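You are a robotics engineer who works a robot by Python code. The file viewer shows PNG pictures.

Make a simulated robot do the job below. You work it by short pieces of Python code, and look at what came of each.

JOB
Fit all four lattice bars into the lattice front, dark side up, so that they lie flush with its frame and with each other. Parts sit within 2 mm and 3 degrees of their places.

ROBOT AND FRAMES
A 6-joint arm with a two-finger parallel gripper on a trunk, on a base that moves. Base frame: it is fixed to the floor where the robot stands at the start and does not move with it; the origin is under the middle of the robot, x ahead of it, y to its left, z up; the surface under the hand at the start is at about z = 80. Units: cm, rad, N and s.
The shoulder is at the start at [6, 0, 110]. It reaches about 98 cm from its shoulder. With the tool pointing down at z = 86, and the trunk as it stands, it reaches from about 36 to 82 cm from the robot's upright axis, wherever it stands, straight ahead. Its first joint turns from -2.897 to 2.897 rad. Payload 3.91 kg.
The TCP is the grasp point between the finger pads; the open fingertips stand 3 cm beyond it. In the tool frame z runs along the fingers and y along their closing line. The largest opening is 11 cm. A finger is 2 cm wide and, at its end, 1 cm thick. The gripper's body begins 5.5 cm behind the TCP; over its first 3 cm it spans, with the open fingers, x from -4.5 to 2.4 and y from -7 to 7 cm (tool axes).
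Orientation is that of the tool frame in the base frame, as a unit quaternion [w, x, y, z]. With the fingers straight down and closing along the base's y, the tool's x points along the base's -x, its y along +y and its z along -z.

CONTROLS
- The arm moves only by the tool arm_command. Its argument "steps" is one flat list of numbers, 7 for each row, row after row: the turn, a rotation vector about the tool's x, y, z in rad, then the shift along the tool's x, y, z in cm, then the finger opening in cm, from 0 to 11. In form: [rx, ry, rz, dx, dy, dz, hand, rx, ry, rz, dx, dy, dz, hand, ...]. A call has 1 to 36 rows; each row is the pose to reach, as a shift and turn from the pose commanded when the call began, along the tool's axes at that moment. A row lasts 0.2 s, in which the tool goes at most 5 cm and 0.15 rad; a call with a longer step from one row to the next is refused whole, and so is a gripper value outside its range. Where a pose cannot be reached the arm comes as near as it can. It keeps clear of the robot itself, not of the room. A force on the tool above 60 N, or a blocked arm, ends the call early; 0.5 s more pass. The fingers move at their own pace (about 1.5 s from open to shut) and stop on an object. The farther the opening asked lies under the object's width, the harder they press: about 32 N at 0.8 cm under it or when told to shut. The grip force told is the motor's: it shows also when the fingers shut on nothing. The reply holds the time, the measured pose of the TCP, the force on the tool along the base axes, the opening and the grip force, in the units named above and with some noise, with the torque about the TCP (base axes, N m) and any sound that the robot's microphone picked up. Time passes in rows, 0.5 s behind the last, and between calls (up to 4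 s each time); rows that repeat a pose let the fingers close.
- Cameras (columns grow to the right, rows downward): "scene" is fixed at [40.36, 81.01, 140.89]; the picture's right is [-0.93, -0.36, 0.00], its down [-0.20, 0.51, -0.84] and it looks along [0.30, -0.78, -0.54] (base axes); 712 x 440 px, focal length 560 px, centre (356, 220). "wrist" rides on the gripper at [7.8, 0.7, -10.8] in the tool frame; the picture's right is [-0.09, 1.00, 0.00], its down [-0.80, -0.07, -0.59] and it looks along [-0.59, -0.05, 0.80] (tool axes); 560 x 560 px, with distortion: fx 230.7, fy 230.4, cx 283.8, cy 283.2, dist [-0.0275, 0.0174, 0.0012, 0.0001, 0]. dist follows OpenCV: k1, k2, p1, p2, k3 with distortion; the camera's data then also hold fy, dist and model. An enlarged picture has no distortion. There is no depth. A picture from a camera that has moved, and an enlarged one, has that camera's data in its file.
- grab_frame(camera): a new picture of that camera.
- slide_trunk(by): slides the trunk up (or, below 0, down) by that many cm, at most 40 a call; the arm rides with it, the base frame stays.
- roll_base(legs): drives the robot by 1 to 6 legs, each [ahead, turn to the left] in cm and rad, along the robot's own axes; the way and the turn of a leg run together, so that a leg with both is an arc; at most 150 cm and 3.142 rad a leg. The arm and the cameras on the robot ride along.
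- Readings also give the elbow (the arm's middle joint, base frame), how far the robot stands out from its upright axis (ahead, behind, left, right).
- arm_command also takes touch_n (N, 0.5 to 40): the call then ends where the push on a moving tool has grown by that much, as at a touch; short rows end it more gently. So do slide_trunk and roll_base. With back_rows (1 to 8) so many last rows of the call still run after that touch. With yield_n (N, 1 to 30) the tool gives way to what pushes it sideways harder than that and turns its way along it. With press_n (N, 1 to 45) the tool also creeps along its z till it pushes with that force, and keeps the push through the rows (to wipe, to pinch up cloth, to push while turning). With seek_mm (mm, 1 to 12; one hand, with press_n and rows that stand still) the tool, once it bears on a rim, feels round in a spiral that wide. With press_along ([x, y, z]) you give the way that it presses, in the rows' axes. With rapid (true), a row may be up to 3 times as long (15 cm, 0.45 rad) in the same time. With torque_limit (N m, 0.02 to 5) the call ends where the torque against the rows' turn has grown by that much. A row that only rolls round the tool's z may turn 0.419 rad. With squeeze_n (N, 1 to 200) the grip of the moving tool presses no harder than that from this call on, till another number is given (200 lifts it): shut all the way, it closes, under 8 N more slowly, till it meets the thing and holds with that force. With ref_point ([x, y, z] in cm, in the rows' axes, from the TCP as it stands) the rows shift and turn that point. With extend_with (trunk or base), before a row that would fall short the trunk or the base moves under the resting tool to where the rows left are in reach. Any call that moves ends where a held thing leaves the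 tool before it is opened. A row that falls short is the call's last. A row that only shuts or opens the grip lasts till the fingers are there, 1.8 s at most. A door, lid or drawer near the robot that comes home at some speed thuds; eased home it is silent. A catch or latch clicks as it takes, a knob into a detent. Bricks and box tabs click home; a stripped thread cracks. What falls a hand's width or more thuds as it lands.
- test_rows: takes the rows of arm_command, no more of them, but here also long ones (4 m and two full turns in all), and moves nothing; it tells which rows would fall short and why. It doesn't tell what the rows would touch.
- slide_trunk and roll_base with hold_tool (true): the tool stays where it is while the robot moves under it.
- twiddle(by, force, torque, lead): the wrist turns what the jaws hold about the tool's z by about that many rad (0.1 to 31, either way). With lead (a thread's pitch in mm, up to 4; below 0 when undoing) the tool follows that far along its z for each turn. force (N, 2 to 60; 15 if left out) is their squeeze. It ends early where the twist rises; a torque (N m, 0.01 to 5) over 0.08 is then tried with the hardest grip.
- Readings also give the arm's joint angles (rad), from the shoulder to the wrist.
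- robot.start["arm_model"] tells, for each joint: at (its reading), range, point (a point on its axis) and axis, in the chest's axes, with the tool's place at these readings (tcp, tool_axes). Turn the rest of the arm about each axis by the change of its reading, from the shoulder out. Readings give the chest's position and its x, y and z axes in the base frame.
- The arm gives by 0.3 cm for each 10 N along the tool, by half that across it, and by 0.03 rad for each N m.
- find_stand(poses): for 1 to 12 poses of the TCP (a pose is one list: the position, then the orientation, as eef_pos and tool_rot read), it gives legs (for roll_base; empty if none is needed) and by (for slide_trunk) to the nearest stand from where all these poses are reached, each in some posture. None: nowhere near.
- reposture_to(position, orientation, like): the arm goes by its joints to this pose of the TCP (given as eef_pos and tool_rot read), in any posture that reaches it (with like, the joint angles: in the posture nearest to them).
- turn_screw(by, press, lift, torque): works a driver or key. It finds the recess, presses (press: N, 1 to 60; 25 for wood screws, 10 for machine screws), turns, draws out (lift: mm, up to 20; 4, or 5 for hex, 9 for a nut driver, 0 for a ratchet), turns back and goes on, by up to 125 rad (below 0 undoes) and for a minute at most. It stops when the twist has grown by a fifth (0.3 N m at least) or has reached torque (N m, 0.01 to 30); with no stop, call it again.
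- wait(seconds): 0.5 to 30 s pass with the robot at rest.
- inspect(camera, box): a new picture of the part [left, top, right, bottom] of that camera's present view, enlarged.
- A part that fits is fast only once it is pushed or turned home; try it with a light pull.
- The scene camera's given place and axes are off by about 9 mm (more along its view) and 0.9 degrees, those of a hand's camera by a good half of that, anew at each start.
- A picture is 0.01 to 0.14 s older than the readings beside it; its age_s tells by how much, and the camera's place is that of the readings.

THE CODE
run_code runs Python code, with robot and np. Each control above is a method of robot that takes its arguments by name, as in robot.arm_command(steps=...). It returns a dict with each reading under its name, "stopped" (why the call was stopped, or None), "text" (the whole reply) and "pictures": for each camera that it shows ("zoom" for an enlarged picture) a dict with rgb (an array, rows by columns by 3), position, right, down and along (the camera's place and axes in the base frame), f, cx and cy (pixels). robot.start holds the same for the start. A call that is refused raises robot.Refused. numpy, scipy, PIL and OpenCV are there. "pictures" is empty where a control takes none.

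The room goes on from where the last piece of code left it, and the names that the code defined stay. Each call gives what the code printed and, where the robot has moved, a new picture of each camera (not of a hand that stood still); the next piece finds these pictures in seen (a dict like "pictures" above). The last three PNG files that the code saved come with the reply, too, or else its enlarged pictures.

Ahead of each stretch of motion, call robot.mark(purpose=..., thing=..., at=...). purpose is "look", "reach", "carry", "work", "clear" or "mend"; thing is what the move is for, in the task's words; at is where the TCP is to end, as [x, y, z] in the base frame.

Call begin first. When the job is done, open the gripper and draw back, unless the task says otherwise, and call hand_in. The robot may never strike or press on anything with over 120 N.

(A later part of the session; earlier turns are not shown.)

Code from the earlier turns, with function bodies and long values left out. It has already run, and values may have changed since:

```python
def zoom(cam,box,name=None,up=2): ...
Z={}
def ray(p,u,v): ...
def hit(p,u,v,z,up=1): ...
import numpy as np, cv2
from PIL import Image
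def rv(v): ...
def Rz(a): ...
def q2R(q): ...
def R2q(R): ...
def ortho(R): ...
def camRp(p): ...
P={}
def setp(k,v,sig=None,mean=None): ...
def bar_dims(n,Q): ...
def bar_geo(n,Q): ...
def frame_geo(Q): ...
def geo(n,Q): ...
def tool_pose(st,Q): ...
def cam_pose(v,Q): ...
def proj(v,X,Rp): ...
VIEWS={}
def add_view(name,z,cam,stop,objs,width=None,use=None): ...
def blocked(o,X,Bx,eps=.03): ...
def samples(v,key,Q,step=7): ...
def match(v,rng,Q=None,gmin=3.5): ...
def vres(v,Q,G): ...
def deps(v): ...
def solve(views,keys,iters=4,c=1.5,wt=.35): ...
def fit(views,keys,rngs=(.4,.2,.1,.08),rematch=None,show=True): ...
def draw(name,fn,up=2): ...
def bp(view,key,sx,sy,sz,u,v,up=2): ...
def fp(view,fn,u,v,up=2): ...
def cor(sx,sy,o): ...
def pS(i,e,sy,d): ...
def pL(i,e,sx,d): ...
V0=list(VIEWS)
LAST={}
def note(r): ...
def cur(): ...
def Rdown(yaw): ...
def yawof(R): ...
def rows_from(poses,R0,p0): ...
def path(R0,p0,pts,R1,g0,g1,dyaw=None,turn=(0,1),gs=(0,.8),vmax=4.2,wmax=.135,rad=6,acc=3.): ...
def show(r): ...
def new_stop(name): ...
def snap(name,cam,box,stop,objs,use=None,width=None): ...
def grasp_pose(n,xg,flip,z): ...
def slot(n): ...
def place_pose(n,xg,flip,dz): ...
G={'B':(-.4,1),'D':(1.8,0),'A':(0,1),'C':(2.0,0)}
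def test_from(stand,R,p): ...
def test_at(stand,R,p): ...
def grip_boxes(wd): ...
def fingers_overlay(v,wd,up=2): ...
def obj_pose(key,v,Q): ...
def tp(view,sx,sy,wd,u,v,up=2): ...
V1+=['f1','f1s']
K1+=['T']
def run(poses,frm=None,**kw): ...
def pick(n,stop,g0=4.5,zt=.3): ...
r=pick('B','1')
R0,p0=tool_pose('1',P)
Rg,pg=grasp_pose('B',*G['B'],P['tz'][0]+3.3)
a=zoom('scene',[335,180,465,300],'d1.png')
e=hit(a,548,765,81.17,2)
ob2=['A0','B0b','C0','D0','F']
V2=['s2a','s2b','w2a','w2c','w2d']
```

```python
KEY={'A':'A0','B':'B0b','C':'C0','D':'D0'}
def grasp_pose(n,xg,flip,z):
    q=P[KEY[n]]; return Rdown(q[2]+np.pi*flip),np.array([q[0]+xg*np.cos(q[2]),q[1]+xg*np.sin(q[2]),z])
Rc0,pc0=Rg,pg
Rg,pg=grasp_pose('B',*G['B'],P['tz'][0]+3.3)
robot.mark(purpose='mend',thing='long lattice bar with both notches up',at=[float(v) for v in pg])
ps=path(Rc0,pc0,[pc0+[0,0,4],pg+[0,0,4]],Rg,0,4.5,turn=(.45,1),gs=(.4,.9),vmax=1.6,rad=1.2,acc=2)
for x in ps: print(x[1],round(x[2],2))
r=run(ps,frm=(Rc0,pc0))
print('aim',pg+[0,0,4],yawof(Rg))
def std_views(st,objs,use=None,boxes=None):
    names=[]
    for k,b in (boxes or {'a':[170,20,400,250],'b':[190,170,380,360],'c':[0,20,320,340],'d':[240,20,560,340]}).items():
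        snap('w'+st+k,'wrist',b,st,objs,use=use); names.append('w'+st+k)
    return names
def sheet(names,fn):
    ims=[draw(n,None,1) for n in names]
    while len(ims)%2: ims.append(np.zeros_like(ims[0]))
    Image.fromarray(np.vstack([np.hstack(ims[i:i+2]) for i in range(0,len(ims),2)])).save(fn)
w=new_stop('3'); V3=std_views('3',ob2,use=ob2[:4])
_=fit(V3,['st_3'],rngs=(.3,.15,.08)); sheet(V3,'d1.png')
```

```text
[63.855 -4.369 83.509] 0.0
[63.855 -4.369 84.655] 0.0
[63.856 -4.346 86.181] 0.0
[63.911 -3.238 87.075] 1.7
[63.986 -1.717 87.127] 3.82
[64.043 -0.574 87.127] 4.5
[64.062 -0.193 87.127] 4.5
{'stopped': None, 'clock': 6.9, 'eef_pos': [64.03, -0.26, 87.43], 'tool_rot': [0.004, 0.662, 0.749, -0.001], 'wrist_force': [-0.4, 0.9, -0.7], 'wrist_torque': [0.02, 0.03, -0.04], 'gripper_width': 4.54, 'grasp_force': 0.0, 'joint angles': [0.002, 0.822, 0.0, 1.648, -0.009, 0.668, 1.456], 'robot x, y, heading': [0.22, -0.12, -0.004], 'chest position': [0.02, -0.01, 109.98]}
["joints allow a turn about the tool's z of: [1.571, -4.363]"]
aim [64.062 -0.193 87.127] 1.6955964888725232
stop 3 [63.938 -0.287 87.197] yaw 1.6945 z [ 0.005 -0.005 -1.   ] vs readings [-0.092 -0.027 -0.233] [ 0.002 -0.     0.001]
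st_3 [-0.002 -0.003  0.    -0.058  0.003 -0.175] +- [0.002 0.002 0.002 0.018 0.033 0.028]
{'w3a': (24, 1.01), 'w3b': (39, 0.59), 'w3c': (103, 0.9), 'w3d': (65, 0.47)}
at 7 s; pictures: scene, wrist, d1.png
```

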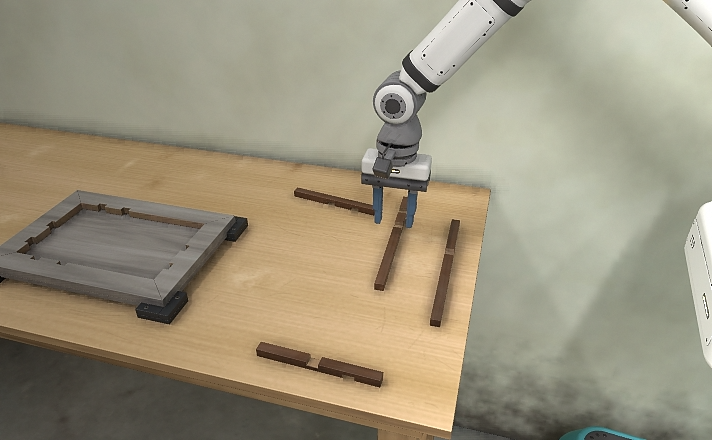

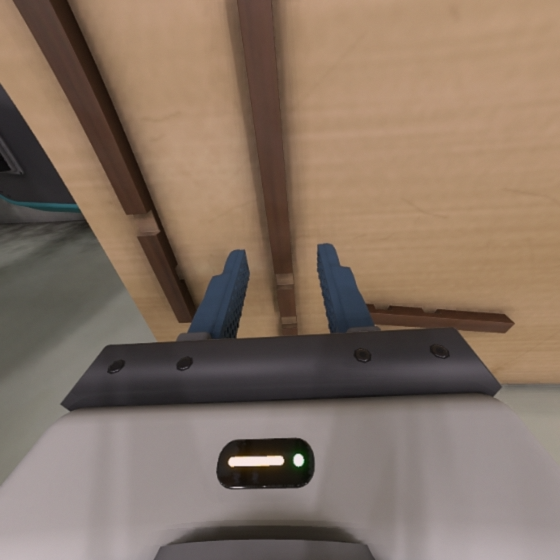

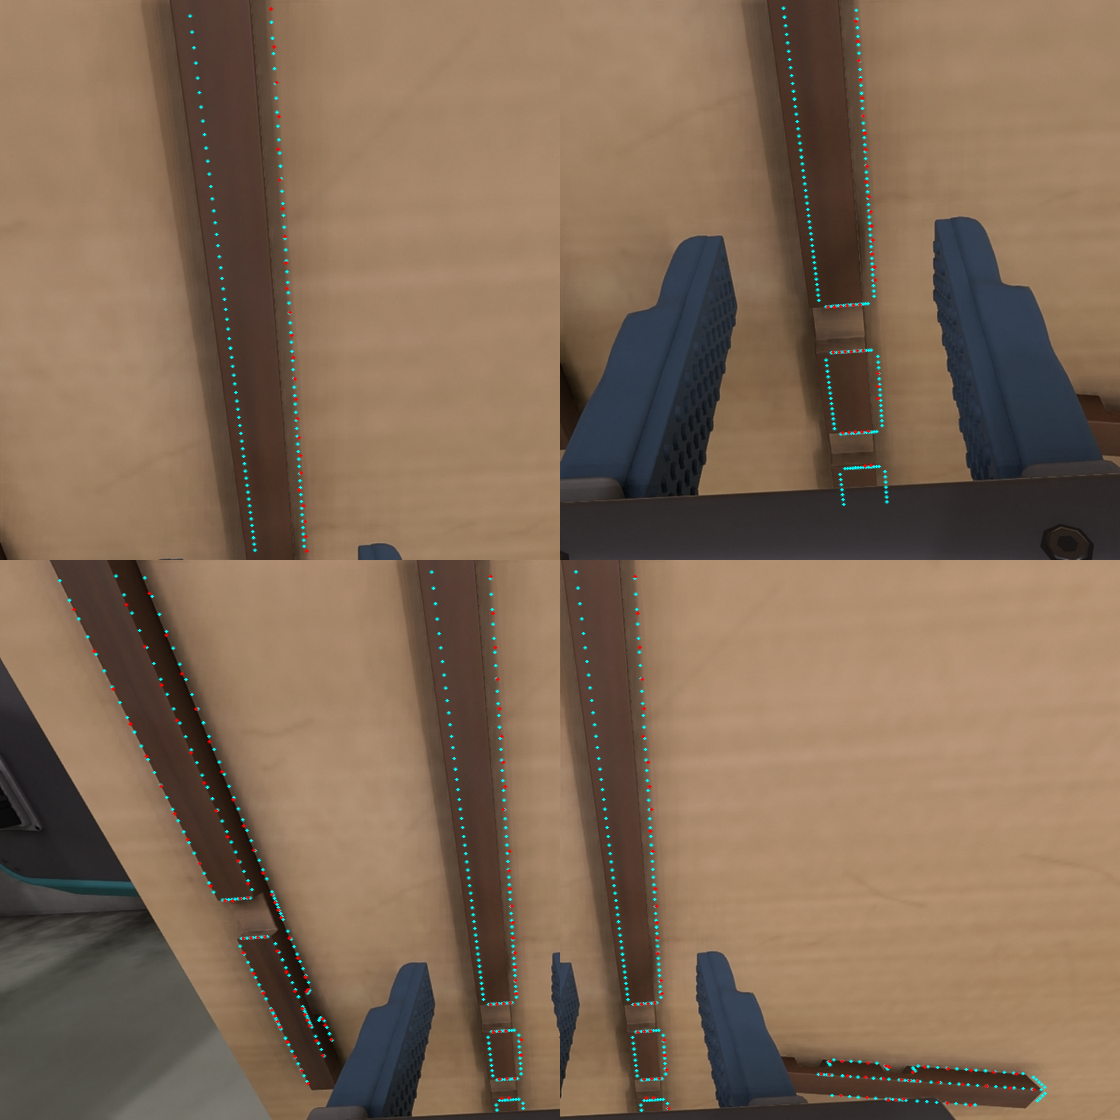

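```python
setp('B0c',P['B0b']+[-.35,0,0]); KEY['B']='B0c'; ob3=['A0','B0c','C0','D0','F']; P['st_3'][:]=0
for n in V3: VIEWS[n]['objs']=ob3; VIEWS[n]['use']=ob3[:4]
snap('s3b','scene',[340,228,458,301],'3',ob3,use=['A0','B0c']); V3+=['s3b']
_=fit(V3,['st_3','B0c'],rngs=(.3,.15,.08))
VALL=V0+V1+V2+V3; KALL=K1+['st_2','B0b','st_3','B0c']
_=fit(VALL,KALL,rngs=(.08,),rematch=V2+V3)
sheet(V3[:4],'d1.png')
def descend(n,stop,g0=4.5,zt=.3):
    R0,p0=tool_pose(stop,P); Rg,pg=grasp_pose(n,*G[n],P['tz'][0]+3+zt)
    print('from',p0,'to',pg,'dyaw',(yawof(Rg)-yawof(R0)+np.pi)%(2*np.pi)-np.pi)
    mid=np.array([pg[0],pg[1],pg[2]+.5*(p0[2]-pg[2])])
    return run(path(R0,p0,[mid,pg],Rg,g0,g0,turn=(0,.6),vmax=1.8,rad=1.5,acc=2),frm=(R0,p0))
r=descend('B','3')
w=new_stop('4'); V4=std_views('4',ob3,use=ob3[:4])
_=fit(V4,['st_4'],rngs=(.3,.15,.08)); sheet(V4,'d1.png'); print(tool_pose('4',P))
```

```text
st_3 [-0.    -0.001 -0.     0.108  0.07  -0.022] +- [0.002 0.002 0.001 0.017 0.032 0.025]
B0c [63.939 -0.658 -1.443] +- [0.012 0.024 0.001]
{'w3a': (69, 0.27), 'w3b': (109, 0.29), 'w3c': (161, 0.36), 'w3d': (120, 0.33), 's3b': (253, 0.18)}
sc [-0.008  0.002  0.001  0.135  0.499  1.398] +- [0.001 0.003 0.002 0.307 0.123 0.291]
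wc [ 0.001  0.001 -0.006  0.019  0.017  0.486] +- [0.002 0.003 0.003 0.058 0.043 0.108]
st_0 [ 0.001  0.003  0.    -0.042  0.018 -0.016] +- [0.002 0.002 0.002 0.055 0.055 0.057]
tz [79.861] +- [0.109]
bd [28.243 18.199  1.597  1.327  1.715] +- [0.081 0.057 0.007 0.013 0.018]
np [ 8.842  3.639  4.607 -0.608] +- [0.034 0.021 0.028 0.021]
fd [13.348  8.323  4.045  0.846  1.649] +- [0.049 0.033 0.022 0.021 0.038]
A0 [53.033  4.159 -1.461] +- [0.051 0.065 0.003]
B0 [63.886 -4.79  -1.358] +- [0.041 0.06  0.004]
C0 [79.097 -8.891  3.083] +- [0.066 0.087 0.004]
D0 [64.598 31.747 -3.092] +- [0.128 0.109 0.004]
F [109.454  19.802  82.767   0.089  -0.     -0.   ] +- [0.229 0.24  0.193 0.004 0.    0.   ]
st_1 [-0.001  0.001  0.001 -0.02  -0.059  0.018] +- [0.002 0.002 0.002 0.037 0.04  0.038]
T [0.956 0.075 2.98 ] +- [0.02  0.024 0.078]
st_2 [-0.001 -0.    -0.001  0.007  0.01   0.023] +- [0.003 0.002 0.002 0.036 0.039 0.04 ]
B0b [64.056 -0.623 -1.446] +- [0.042 0.065 0.004]
st_3 [-0.001 -0.001  0.     0.055  0.033 -0.018] +- [0.002 0.002 0.002 0.038 0.042 0.039]
B0c [63.885 -0.691 -1.443] +- [0.041 0.061 0.004]
{'sC': (145, 0.15), 'sAB1': (258, 0.21), 'sAB2': (190, 0.12), 'sF1': (107, 0.18), 'sF2': (151, 0.2), 'sF3': (129, 0.1), 'sD': (163, 0.2), 'W0': (241, 0.24), 'W0b': (82, 0.36), 'w1a': (67, 0.36), 'w1b': (136, 0.29), 'w1c': (153, 0.34), 'w1d': (137, 0.28), 'f1': (36, 0.21), 'f1s': (24, 0.2), 's2a': (249, 0.15), 's2b': (254, 0.19), 'w2a': (44, 0.09), 'w2c': (108, 0.28), 'w2d': (100, 0.18), 'w3a': (69, 0.22), 'w3b': (109, 0.25), 'w3c': (161, 0.32), 'w3d': (120, 0.31), 's3b': (253, 0.14)}
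from [63.993 -0.254 87.179] to [63.834 -0.294 83.161] dyaw 0.004207047174411116
{'stopped': None, 'clock': 8.4, 'eef_pos': [63.77, -0.22, 83.27], 'tool_rot': [-0.001, 0.663, 0.749, 0.002], 'wrist_force': [0.2, -0.3, -0.3], 'wrist_torque': [-0.03, -0.04, 0.01], 'gripper_width': 4.54, 'grasp_force': 0.1, 'joint angles': [0.005, 0.895, 0.0, 1.642, 0.005, 0.602, 1.438], 'robot x, y, heading': [0.22, -0.12, -0.004], 'chest position': [0.01, -0.01, 109.99]}
["joints allow a turn about the tool's z of: [1.571, -4.363]"]
stop 4 [63.709 -0.295 83.139] yaw 1.6941 z [ 0.002  0.004 -1.   ] vs readings [-0.061 -0.075 -0.131] [-0.    -0.001  0.002]
st_4 [-0.001 -0.001  0.001  0.027  0.001 -0.037] +- [0.002 0.002 0.001 0.009 0.028 0.025]
{'w4a': (46, 0.11), 'w4b': (79, 0.16), 'w4c': (136, 0.31), 'w4d': (62, 0.24)}
(array([[-0.124,  0.992,  0.003],
       [ 0.992,  0.124,  0.003],
       [ 0.003,  0.003, -1.   ]]), array([63.736, -0.294, 83.102]))
at 8 s; pictures: scene, wrist, d1.png
```

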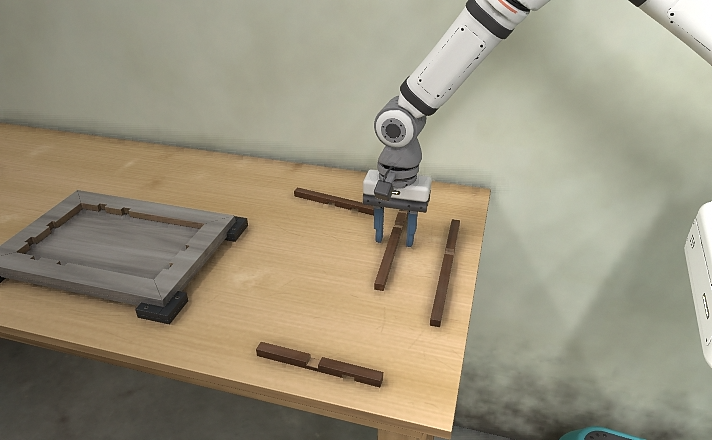

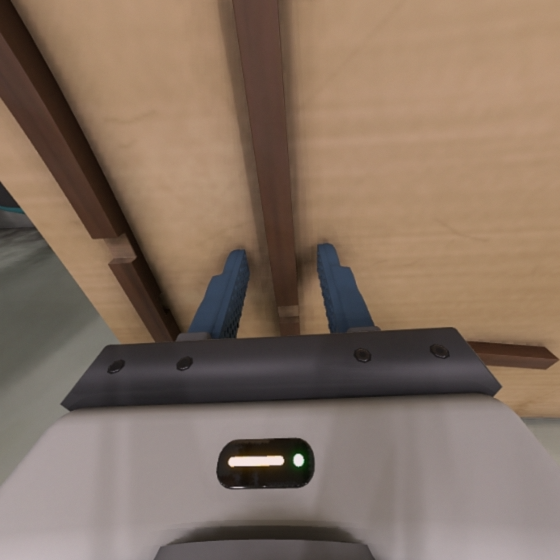

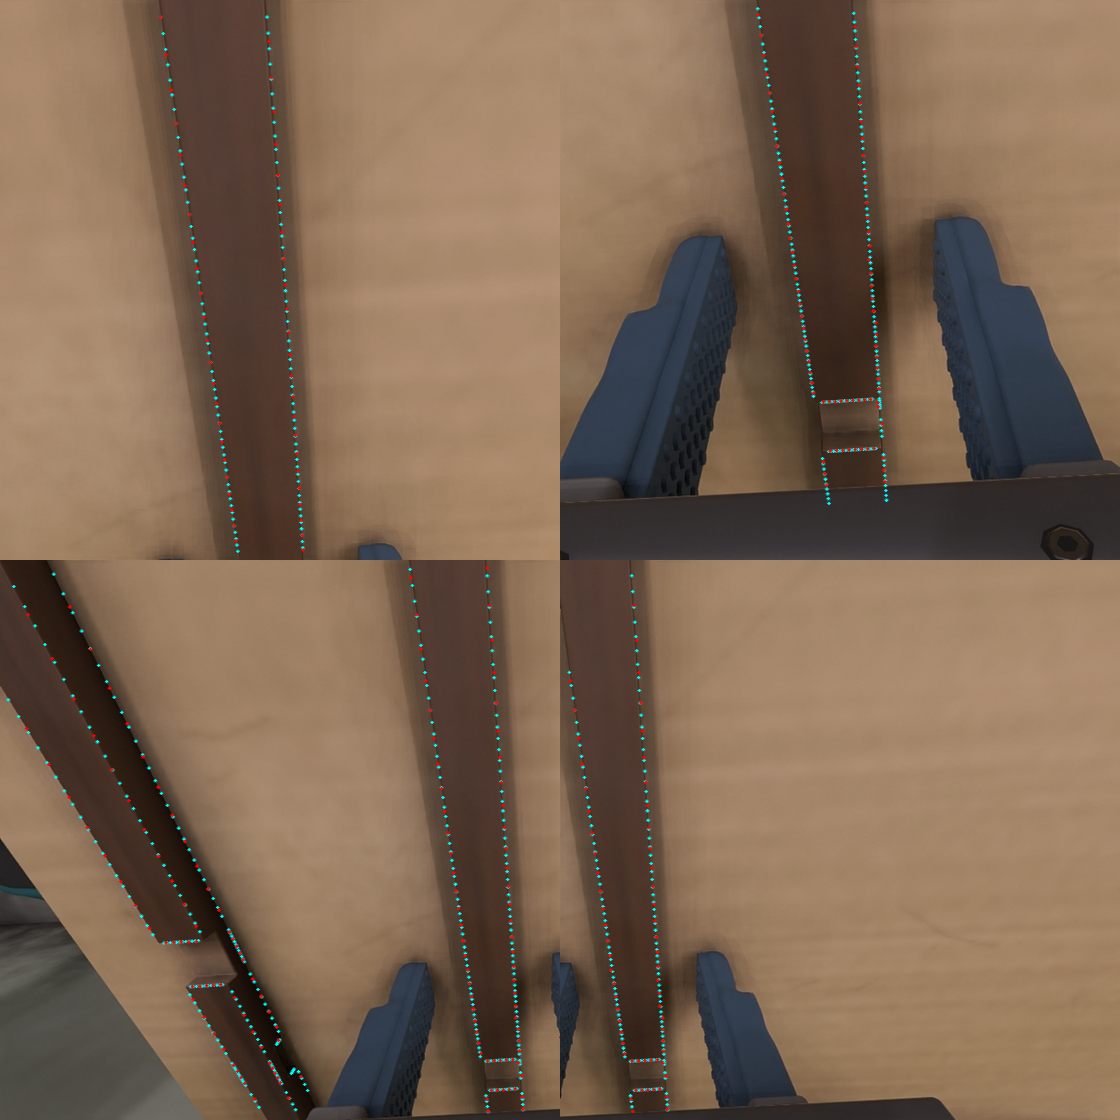

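```python
r=note(robot.arm_command(steps=[0,0,0,0,0,0,0],squeeze_n=22)); show(r)
def hand_init(n,stop):
    v={'stop':stop}; Ro,po=obj_pose(KEY[n],v,P); R,p=tool_pose(stop,P); t=R.T@(po-p)
    setp(n+'h',[t[0],0,t[2],np.pi*G[n][1],0,0],[.5,.1,.2,.01,.02,.02])
w=new_stop('5'); hand_init('B','5'); print(P['Bh'])
ob5=['A0','Bh','C0','D0','F']
V5=std_views('5',ob5,use=ob5[:4]); snap('s5b','scene',[340,228,458,301],'5',ob5,use=['A0','Bh']); V5+=['s5b']
_=fit(V5,['st_5','Bh'],rngs=(.3,.15,.08)); sheet(V5[:4],'d1.png'); print(tool_pose('5',P))
```

```text
{'stopped': None, 'clock': 10.3, 'eef_pos': [63.81, -0.19, 83.3], 'tool_rot': [-0.001, 0.663, 0.749, 0.002], 'wrist_force': [0.2, 0.3, 0.6], 'wrist_torque': [-0.13, 0.01, -0.06], 'gripper_width': 1.52, 'grasp_force': 21.5, 'joint angles': [0.005, 0.897, 0.0, 1.639, 0.005, 0.606, 1.438], 'robot x, y, heading': [0.22, -0.12, -0.004], 'chest position': [0.01, -0.01, 109.99]}
['mean force: [-0.1, -0.15, 0.07]', "joints allow a turn about the tool's z of: [1.571, -4.363]"]
stop 5 [63.879 -0.266 83.158] yaw 1.6955 z [ 0.003  0.003 -1.   ] vs readings [ 0.069 -0.076 -0.142] [-0.001 -0.002  0.003]
[-0.43   0.     3.295  3.142  0.     0.   ]
st_5 [-0.001 -0.     0.001 -0.058 -0.009 -0.044] +- [0.002 0.003 0.002 0.022 0.035 0.032]
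Bh [-0.433  0.008  3.26   3.143  0.002 -0.002] +- [0.078 0.014 0.079 0.002 0.009 0.004]
{'w5a': (67, 0.15), 'w5b': (61, 0.15), 'w5c': (132, 0.3), 'w5d': (58, 0.35), 's5b': (225, 0.17)}
(array([[-0.125,  0.992,  0.004],
       [ 0.992,  0.125,  0.002],
       [ 0.001,  0.004, -1.   ]]), array([63.822, -0.275, 83.114]))
at 10 s; pictures: scene, wrist, d1.png
```

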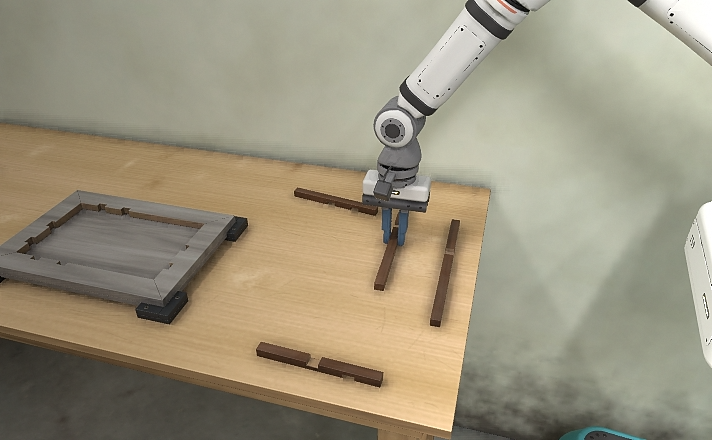

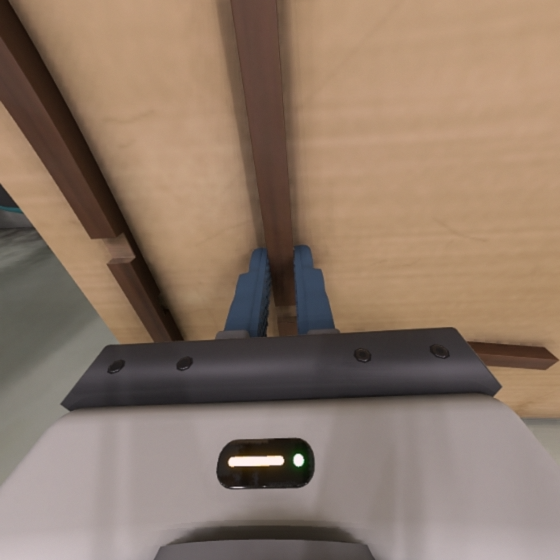

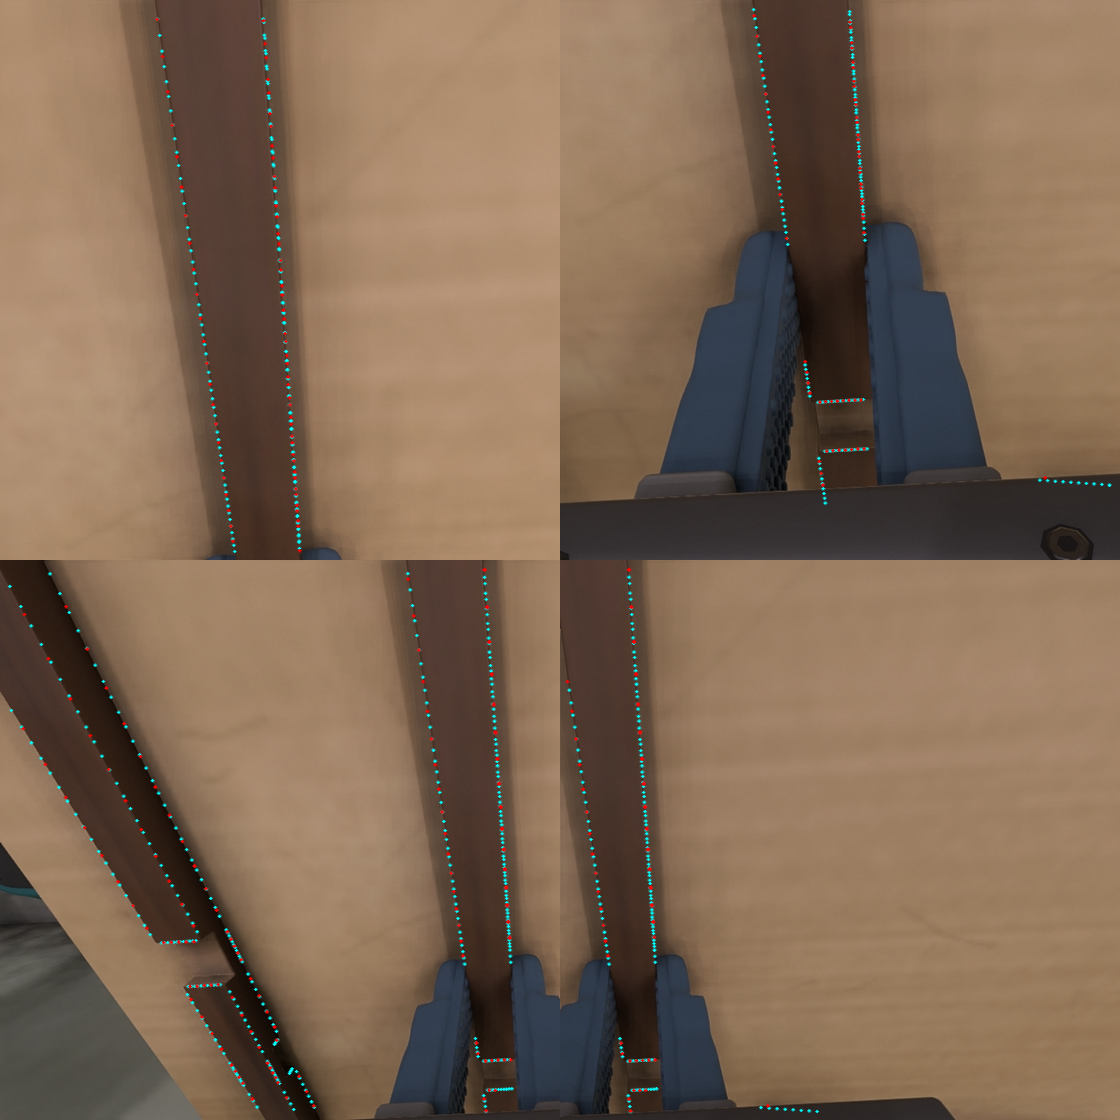

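```python
def chit(z,u,v,zz,up=1,cam='scene',stop='0'):
    R,p=camRp(z); vv=dict(cam=cam,R=R,p=p,stop=stop); R,p=cam_pose(vv,P)
    d=R@np.array([((u+.5)/up-z['cx'])/z['f'],((v+.5)/up-z['cy'])/z['f'],1]); return p+d*(zz-p[2])/d[2]
e1=chit(Z['S0d'],0,526,P['tz'][0],2); e2=chit(Z['S0d'],1397,853,P['tz'][0],2); print('edge',e1,e2,np.arctan2(*(e1-e2)[1::-1]))
print('wall',[chit(Z['W0d'],*q,0,2,'wrist') for q in [(215,0),(315,335),(402,680)]],'leg',[chit(Z['W0d'],*q,0,2,'wrist') for q in [(826,563),(872,555)]])
th=np.arctan2(*(e1-e2)[1::-1]); ex=np.array([np.cos(th),np.sin(th)]); ey=np.array([-ex[1],ex[0]])
st=e2[:2]+ex*48.5+ey*29; STAND=(st[0],st[1],th-np.pi/2); print('stand',STAND)
Rp_,pp_=place_pose('B',*G['B'],2)
Rcar=Rz(-STAND[2])@Rp_; pcar=Rz(-STAND[2])@(pp_-[st[0],st[1],0]); pcar[2]=96; print(pcar,yawof(Rcar))
R0,p0=tool_pose('5',P)
dy=(yawof(Rcar)-yawof(R0))%(2*np.pi)
ps=path(R0,p0,[p0+[0,0,10],pcar],Rcar,0,0,dyaw=dy,turn=(.13,1),wmax=.143,rad=5,acc=2.5); print(len(ps),dy)
print(robot.test_rows(steps=rows_from(ps,R0,p0))['text'])
robot.mark(purpose='carry',thing='long lattice bar with both notches up',at=[float(v) for v in pp_])
r=run(ps,frm=(R0,p0))
w=new_stop('6')
```

```text
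edge [112.878  41.522  79.861] [45.043 35.318 79.861] 0.09121315428692554
wall [array([  5.59 , -31.124,  -0.   ]), array([ 27.591, -28.657,   0.   ]), array([ 58.728, -27.047,   0.   ])] leg [array([51.03, 22.83,  0.  ]), array([50.693, 27.895, -0.   ])]
stand (np.float64(90.69950196594056), np.float64(68.61483011385089), np.float64(-1.4795831725079711))
[45.711 13.84  96.   ] -1.5729694924351887
25 3.0141622960208516
every row is in reach
{'stopped': None, 'clock': 15.8, 'eef_pos': [45.77, 13.91, 96.26], 'tool_rot': [-0.001, -0.706, 0.708, 0.006], 'wrist_force': [-0.1, -0.1, -1.1], 'wrist_torque': [0.02, 0.01, -0.01], 'gripper_width': 1.51, 'grasp_force': 20.7, 'joint angles': [-0.333, 0.389, 0.0, 2.168, 0.014, 0.59, -1.244], 'robot x, y, heading': [0.22, -0.12, -0.004], 'chest position': [0.02, -0.01, 109.98]}
["joints allow a turn about the tool's z of: [4.189, -1.745]"]
stop 6 [45.86  13.996 96.257] yaw -1.5723 z [-0.008  0.005 -1.   ] vs readings [ 0.09   0.086 -0.003] [-0.002 -0.002  0.001]
at 16 s; pictures: scene, wrist
```

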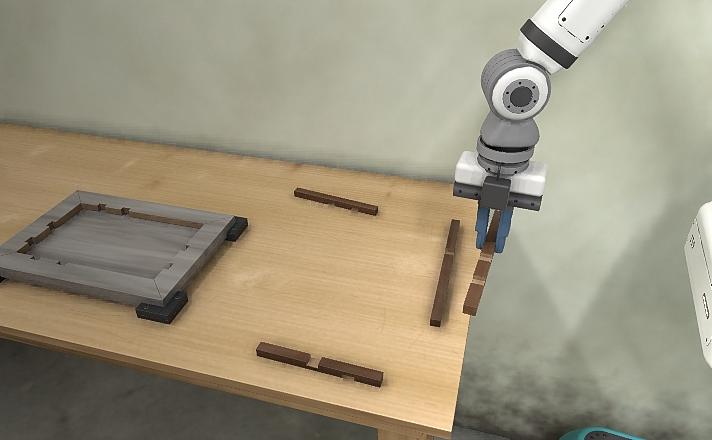

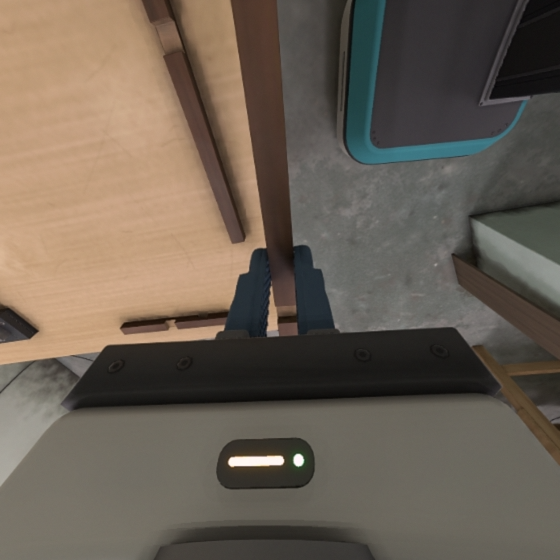

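```python
Z['L']=zoom('wrist',[380,150,560,470],'d1.png'); 
W6=seen['wrist']
for q in [(470,216),(559,203),(477,262),(452,254),(459,283),(559,320),(559,372),(478,347),(559,363),(559,430),(420,325),(350,300)]:
    print(q,[hit(W6,*q,z) for z in (0,20,40)])
print('base',[hit(W6,*q,20) for q in [(350,20),(345,140),(362,163),(470,153),(520,125),(480,105)]])
Z['L2']=zoom('wrist',[400,190,560,350],'d2.png')
```

```text
(470, 216) [array([-41.66 ,  53.975,  -0.   ]), array([-25.45 ,  45.035,  20.   ]), array([-9.24 , 36.095, 40.   ])]
(559, 203) [array([-79.798,  51.579,   0.   ]), array([-56.464,  43.087,  20.   ]), array([-33.131,  34.594,  40.   ])]
(477, 262) [array([-55.833,  81.413,  -0.   ]), array([-36.975,  67.348,  20.   ]), array([-18.118,  53.283,  40.   ])]
(452, 254) [array([-40.199,  74.908,  -0.   ]), array([-24.262,  62.058,  20.   ]), array([-8.324, 49.208, 40.   ])]
(459, 283) [array([-51.145,  95.508,  -0.   ]), array([-33.163,  78.81 ,  20.   ]), array([-15.181,  62.113,  40.   ])]
(559, 320) [array([-128.499,  133.784,    0.   ]), array([-96.069, 109.937,  20.   ]), array([-63.64 ,  86.091,  40.   ])]
(559, 372) [array([-165.921,  198.357,    0.   ]), array([-126.502,  162.45 ,   20.   ]), array([-87.083, 126.543,  40.   ])]
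(478, 347) [array([-87.385, 158.899,   0.   ]), array([-62.634, 130.362,  20.   ]), array([-37.884, 101.824,  40.   ])]
(559, 363) [array([-158.295,  185.125,    0.   ]), array([-120.3  ,  151.689,   20.   ]), array([-82.305, 118.254,  40.   ])]
(559, 430) [array([-233.554,  317.035,    0.   ]), array([-181.502,  258.962,   20.   ]), array([-129.451,  200.888,   40.   ])]
(420, 325) [array([-37.428, 130.048,   0.   ]), array([-22.008, 106.9  ,  20.   ]), array([-6.588, 83.751, 40.   ])]
(350, 300) [array([ 12.158, 102.601,   0.   ]), array([18.317, 84.579, 20.   ]), array([24.475, 66.556, 40.   ])]
base [array([ 25.892, -11.221,  20.   ]), array([25.306, 14.948, 20.   ]), array([19.063, 22.295, 20.   ]), array([-16.811,  22.464,  20.   ]), array([-29.057,  16.14 ,  20.   ]), array([-14.599,   9.663,  20.   ])]
at 16 s; pictures: d1.png, d2.png
```

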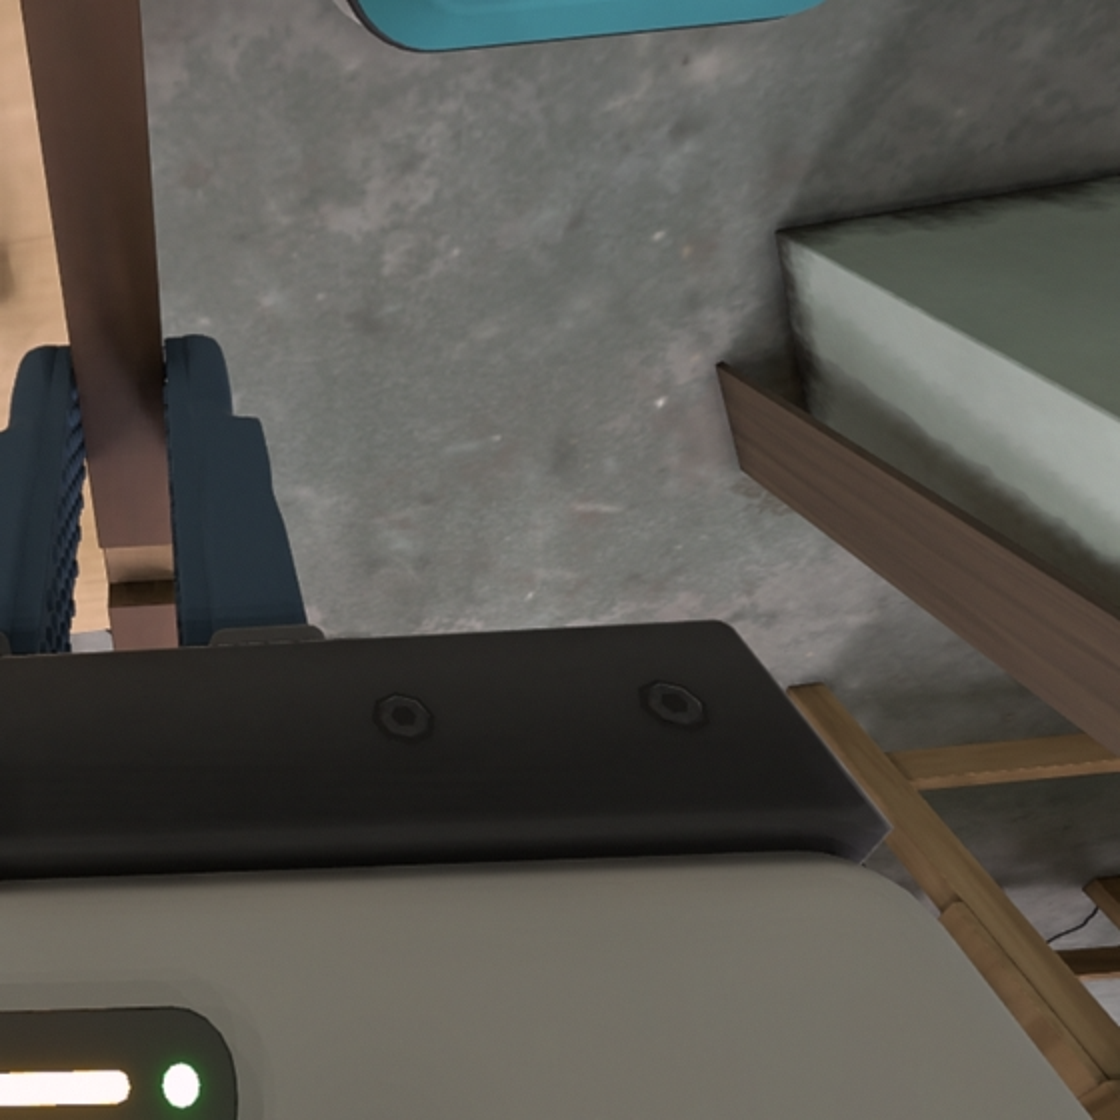

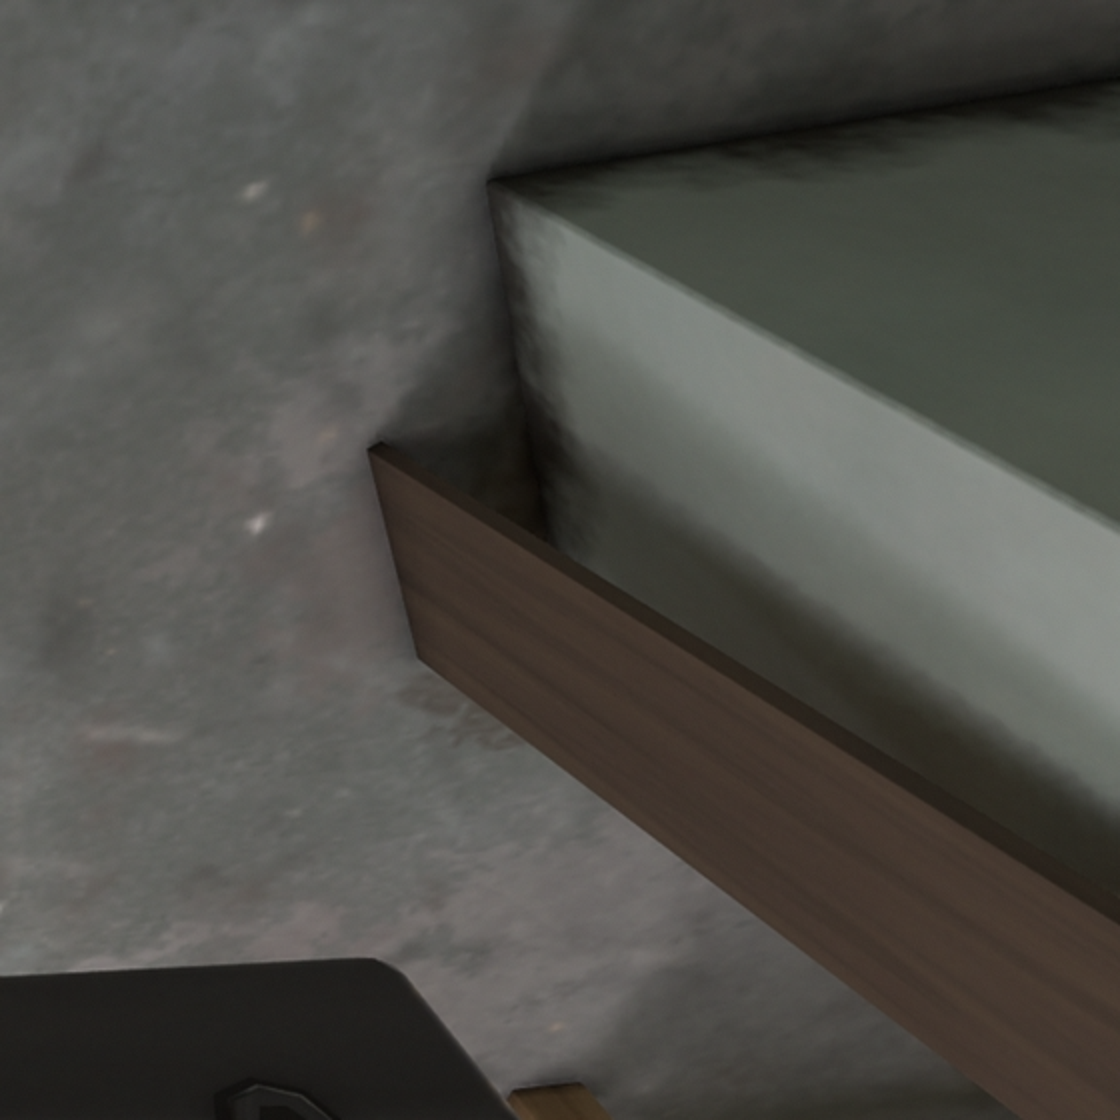

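```python
from scipy.optimize import fsolve
def drive(pose,legs,n=12):
    x,y,h=pose; tr=[]
    for d,a in legs:
        for i in range(n):
            x+=d/n*np.cos(h+a/n/2); y+=d/n*np.sin(h+a/n/2); h+=a/n; tr.append((x,y,h))
    return np.array(tr)
pose0=LAST['robot x, y, heading']; st=e2[:2]+ex*48.5+ey*28.3
def mk(d):
    a1=1.53; a2=th-(pose0[2]+a1)
    return [[17*a1,a1],[d[0],0],[30*abs(a2),a2],[d[1],0],[8*np.pi/2,-np.pi/2]]
d=fsolve(lambda d:drive(pose0,mk(d))[-1,:2]-st,[25,30]); legs=[[float(a),float(b)] for a,b in mk(d)]; print(legs,st)
tr=drive(pose0,legs)
rel=np.array([[45.8,28.5],[45.8,-.5]])
ends=np.array([(Rz(h)[:2,:2]@rel.T).T+[x,y] for x,y,h in tr]).reshape(-1,2); print('bar sweep',ends.min(0),ends.max(0))
print('axis to table corner',np.linalg.norm(tr[:,:2]-e2[:2],axis=1).min(),'to leg',np.linalg.norm(tr[:,:2]-[50.7,27.9],axis=1).min(),'to cable',np.linalg.norm(tr[:,:2]-[57,106],axis=1).min(),'to cam',np.linalg.norm(tr[:,:2]-[40.4,81],axis=1).min())
```

```text
[[26.01, 1.53], [27.18881423812138, 0.0], [43.04360537139224, -1.4347868457130746], [36.45959206301682, 0.0], [12.566370614359172, -1.5707963267948966]] [90.763 67.918]
bar sweep [-9.138  5.155] [141.346 116.234]
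axis to table corner 26.87302334561738 to leg 32.858632577158126 to cable 33.0053630449024 to cam 9.866548981626488
at 16 s; pictures: none, as the robot has not moved
```

```python
el=np.array(LAST['elbow']); print(el)
links=np.array([np.array([6,0,110])*(1-t)+el*t for t in np.linspace(0,1,10)]+[el*(1-t)+np.array([45.8,13.9,117])*t for t in np.linspace(0,1,10)])
def mk(d,a1,h2,R2,R3):
    a2=h2-(pose0[2]+a1); a3=th-np.pi/2-h2
    return [[17*a1,a1],[d[0],0],[R2*abs(a2),a2],[d[1],0],[R3*abs(a3),a3]]
for v in [(1.5,.3,30,6),(1.5,.35,30,6),(1.5,.35,35,5),(1.53,.35,25,5),(1.45,.35,35,5),(1.55,.3,30,4)]:
    d=fsolve(lambda d:drive(pose0,mk(d,*v))[-1,:2]-st,[25,30]); tr=drive(pose0,mk(d,*v),30)
    L=np.array([links@Rz(h).T+[x,y,0] for x,y,h in tr]).reshape(-1,3)
    print(v,d,'corner',np.linalg.norm(tr[:,:2]-e2[:2],axis=1).min().round(1),'leg',np.linalg.norm(tr[:,:2]-[50.7,27.9],axis=1).min().round(1),'cam',np.linalg.norm(L-[40.4,81,141],axis=1).min().round(1))
```

```text
[ 23.7    6.   145.59]
(1.5, 0.3, 30, 6) [17.691 45.403] corner 24.5 leg 32.4 cam 3.7
(1.5, 0.35, 30, 6) [15.169 47.586] corner 22.4 leg 31.4 cam 6.0
(1.5, 0.35, 35, 5) [10.562 45.895] corner 20.8 leg 30.1 cam 7.3
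(1.53, 0.35, 25, 5) [15.543 52.882] corner 21.2 leg 30.1 cam 6.9
(1.45, 0.35, 35, 5) [13.454 45.23 ] corner 20.6 leg 30.0 cam 7.2
(1.55, 0.3, 30, 4) [12.489 49.045] corner 22.4 leg 31.2 cam 6.2
at 16 s; pictures: none, as the robot has not moved
```

```python
v=(1.5,.35,30,6); d=fsolve(lambda d:drive(pose0,mk(d,*v))[-1,:2]-st,[25,30]); legs=[[float(a),float(b)] for a,b in mk(d,*v)]; print(legs)
robot.mark(purpose='carry',thing='long lattice bar with both notches up',at=[float(x) for x in pp_])
r=note(robot.roll_base(legs=legs)); show(r)
w=new_stop('7')
```

```text
[[25.5, 1.5], [15.16853804440397, 0.0], [34.379999999999995, -1.146], [47.58636813035823, 0.0], [10.977499035047826, -1.829583172507971]]
{'stopped': 'stopped in leg 1: the robot was blocked (no touch is felt but through what it carries); the commanded pose is now the measured one', 'clock': 19.4, 'eef_pos': [41.24, 37.94, 96.31], 'tool_rot': [0.002, 0.864, -0.503, -0.004], 'wrist_force': [-0.4, 1.5, -0.7], 'wrist_torque': [-0.01, -0.02, 0.02], 'gripper_width': 1.51, 'grasp_force': 21.0, 'joint angles': [-0.34, 0.391, 0.0, 2.166, 0.012, 0.593, -1.246], 'robot x, y, heading': [8.35, 3.0, 0.509], 'chest position': [8.38, 3.15, 109.95]}
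['stops so far: 1', 'stopped in leg 1: the robot was blocked (no touch is felt but through what it carries); the commanded pose is now the measured one']
stop 7 [41.338 37.933 96.263] yaw -1.0529 z [-0.01  -0.003 -1.   ] vs readings [ 0.098 -0.007 -0.047] [-0.003  0.001  0.002]
at 19 s; pictures: scene, wrist
```

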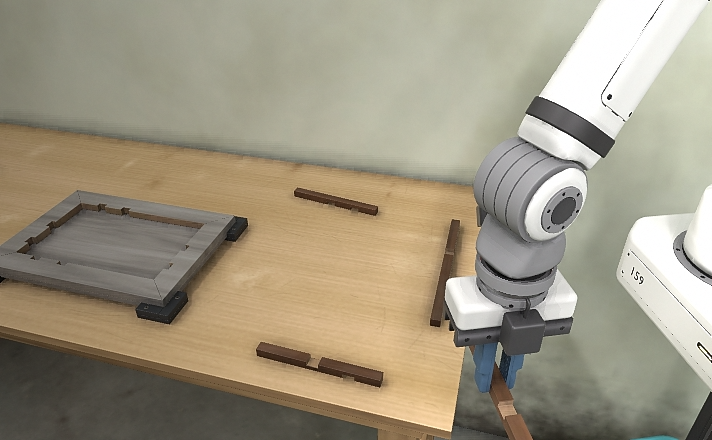

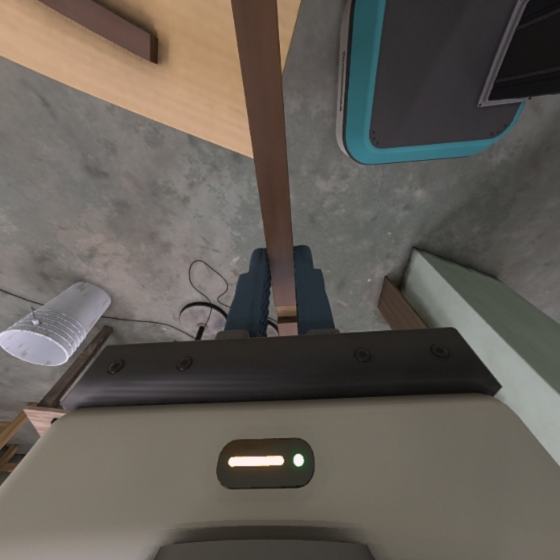

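```python
print(r['text'])
W7=seen['wrist']
for q in [(180,315),(200,302),(228,315),(200,335),(195,260),(229,288),(105,285),(110,300),(105,328),(413,249),(386,277),(378,305)]: print(q,hit(W7,*q,0))
Z['L3']=zoom('wrist',[0,230,280,460],'d1.png')
Z['L4']=zoom('scene',[350,330,712,440],'d2.png')
```

```text
clock: 19.4
eef_pos: [41.24, 37.94, 96.31]
tool_rot: [0.002, 0.864, -0.503, -0.004]
wrist_force: [-0.4, 1.5, -0.7]
wrist_torque: [-0.01, -0.02, 0.02]
gripper_width: 1.51
grasp_force: 21.0
joint angles: [-0.34, 0.391, 0.0, 2.166, 0.012, 0.593, -1.246]
elbow: [25.88, 20.08, 145.34]
trunk travel left (down, up): [-52.5, 8.5]
robot x, y, heading: [8.35, 3.0, 0.509]
stands out: [51.6, 26.0, 26.3, 26.3]
chest position: [8.38, 3.15, 109.95]
chest axes: [[0.8715, 0.4904, 0.0001], [-0.4904, 0.8715, -0.0001], [-0.0001, 0.0, 1.0]]
stops so far: 1
stopped in leg 1: the robot was blocked (no touch is felt but through what it carries); the commanded pose is now the measured one
(180, 315) [ 61.094 153.169   0.   ]
(200, 302) [ 51.729 136.807   0.   ]
(228, 315) [ 32.856 140.52    0.   ]
(200, 335) [ 45.138 167.141   0.   ]
(195, 260) [ 60.746 108.005   0.   ]
(229, 288) [ 38.562 118.975  -0.   ]
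(105, 285) [105.181 146.308   0.   ]
(110, 300) [102.455 157.699  -0.   ]
(105, 328) [105.396 186.337   0.   ]
(413, 249) [-42.117  54.254   0.   ]
(386, 277) [-40.832  74.651  -0.   ]
(378, 305) [-50.337  93.936   0.   ]
at 19 s; pictures: d1.png, d2.png
```

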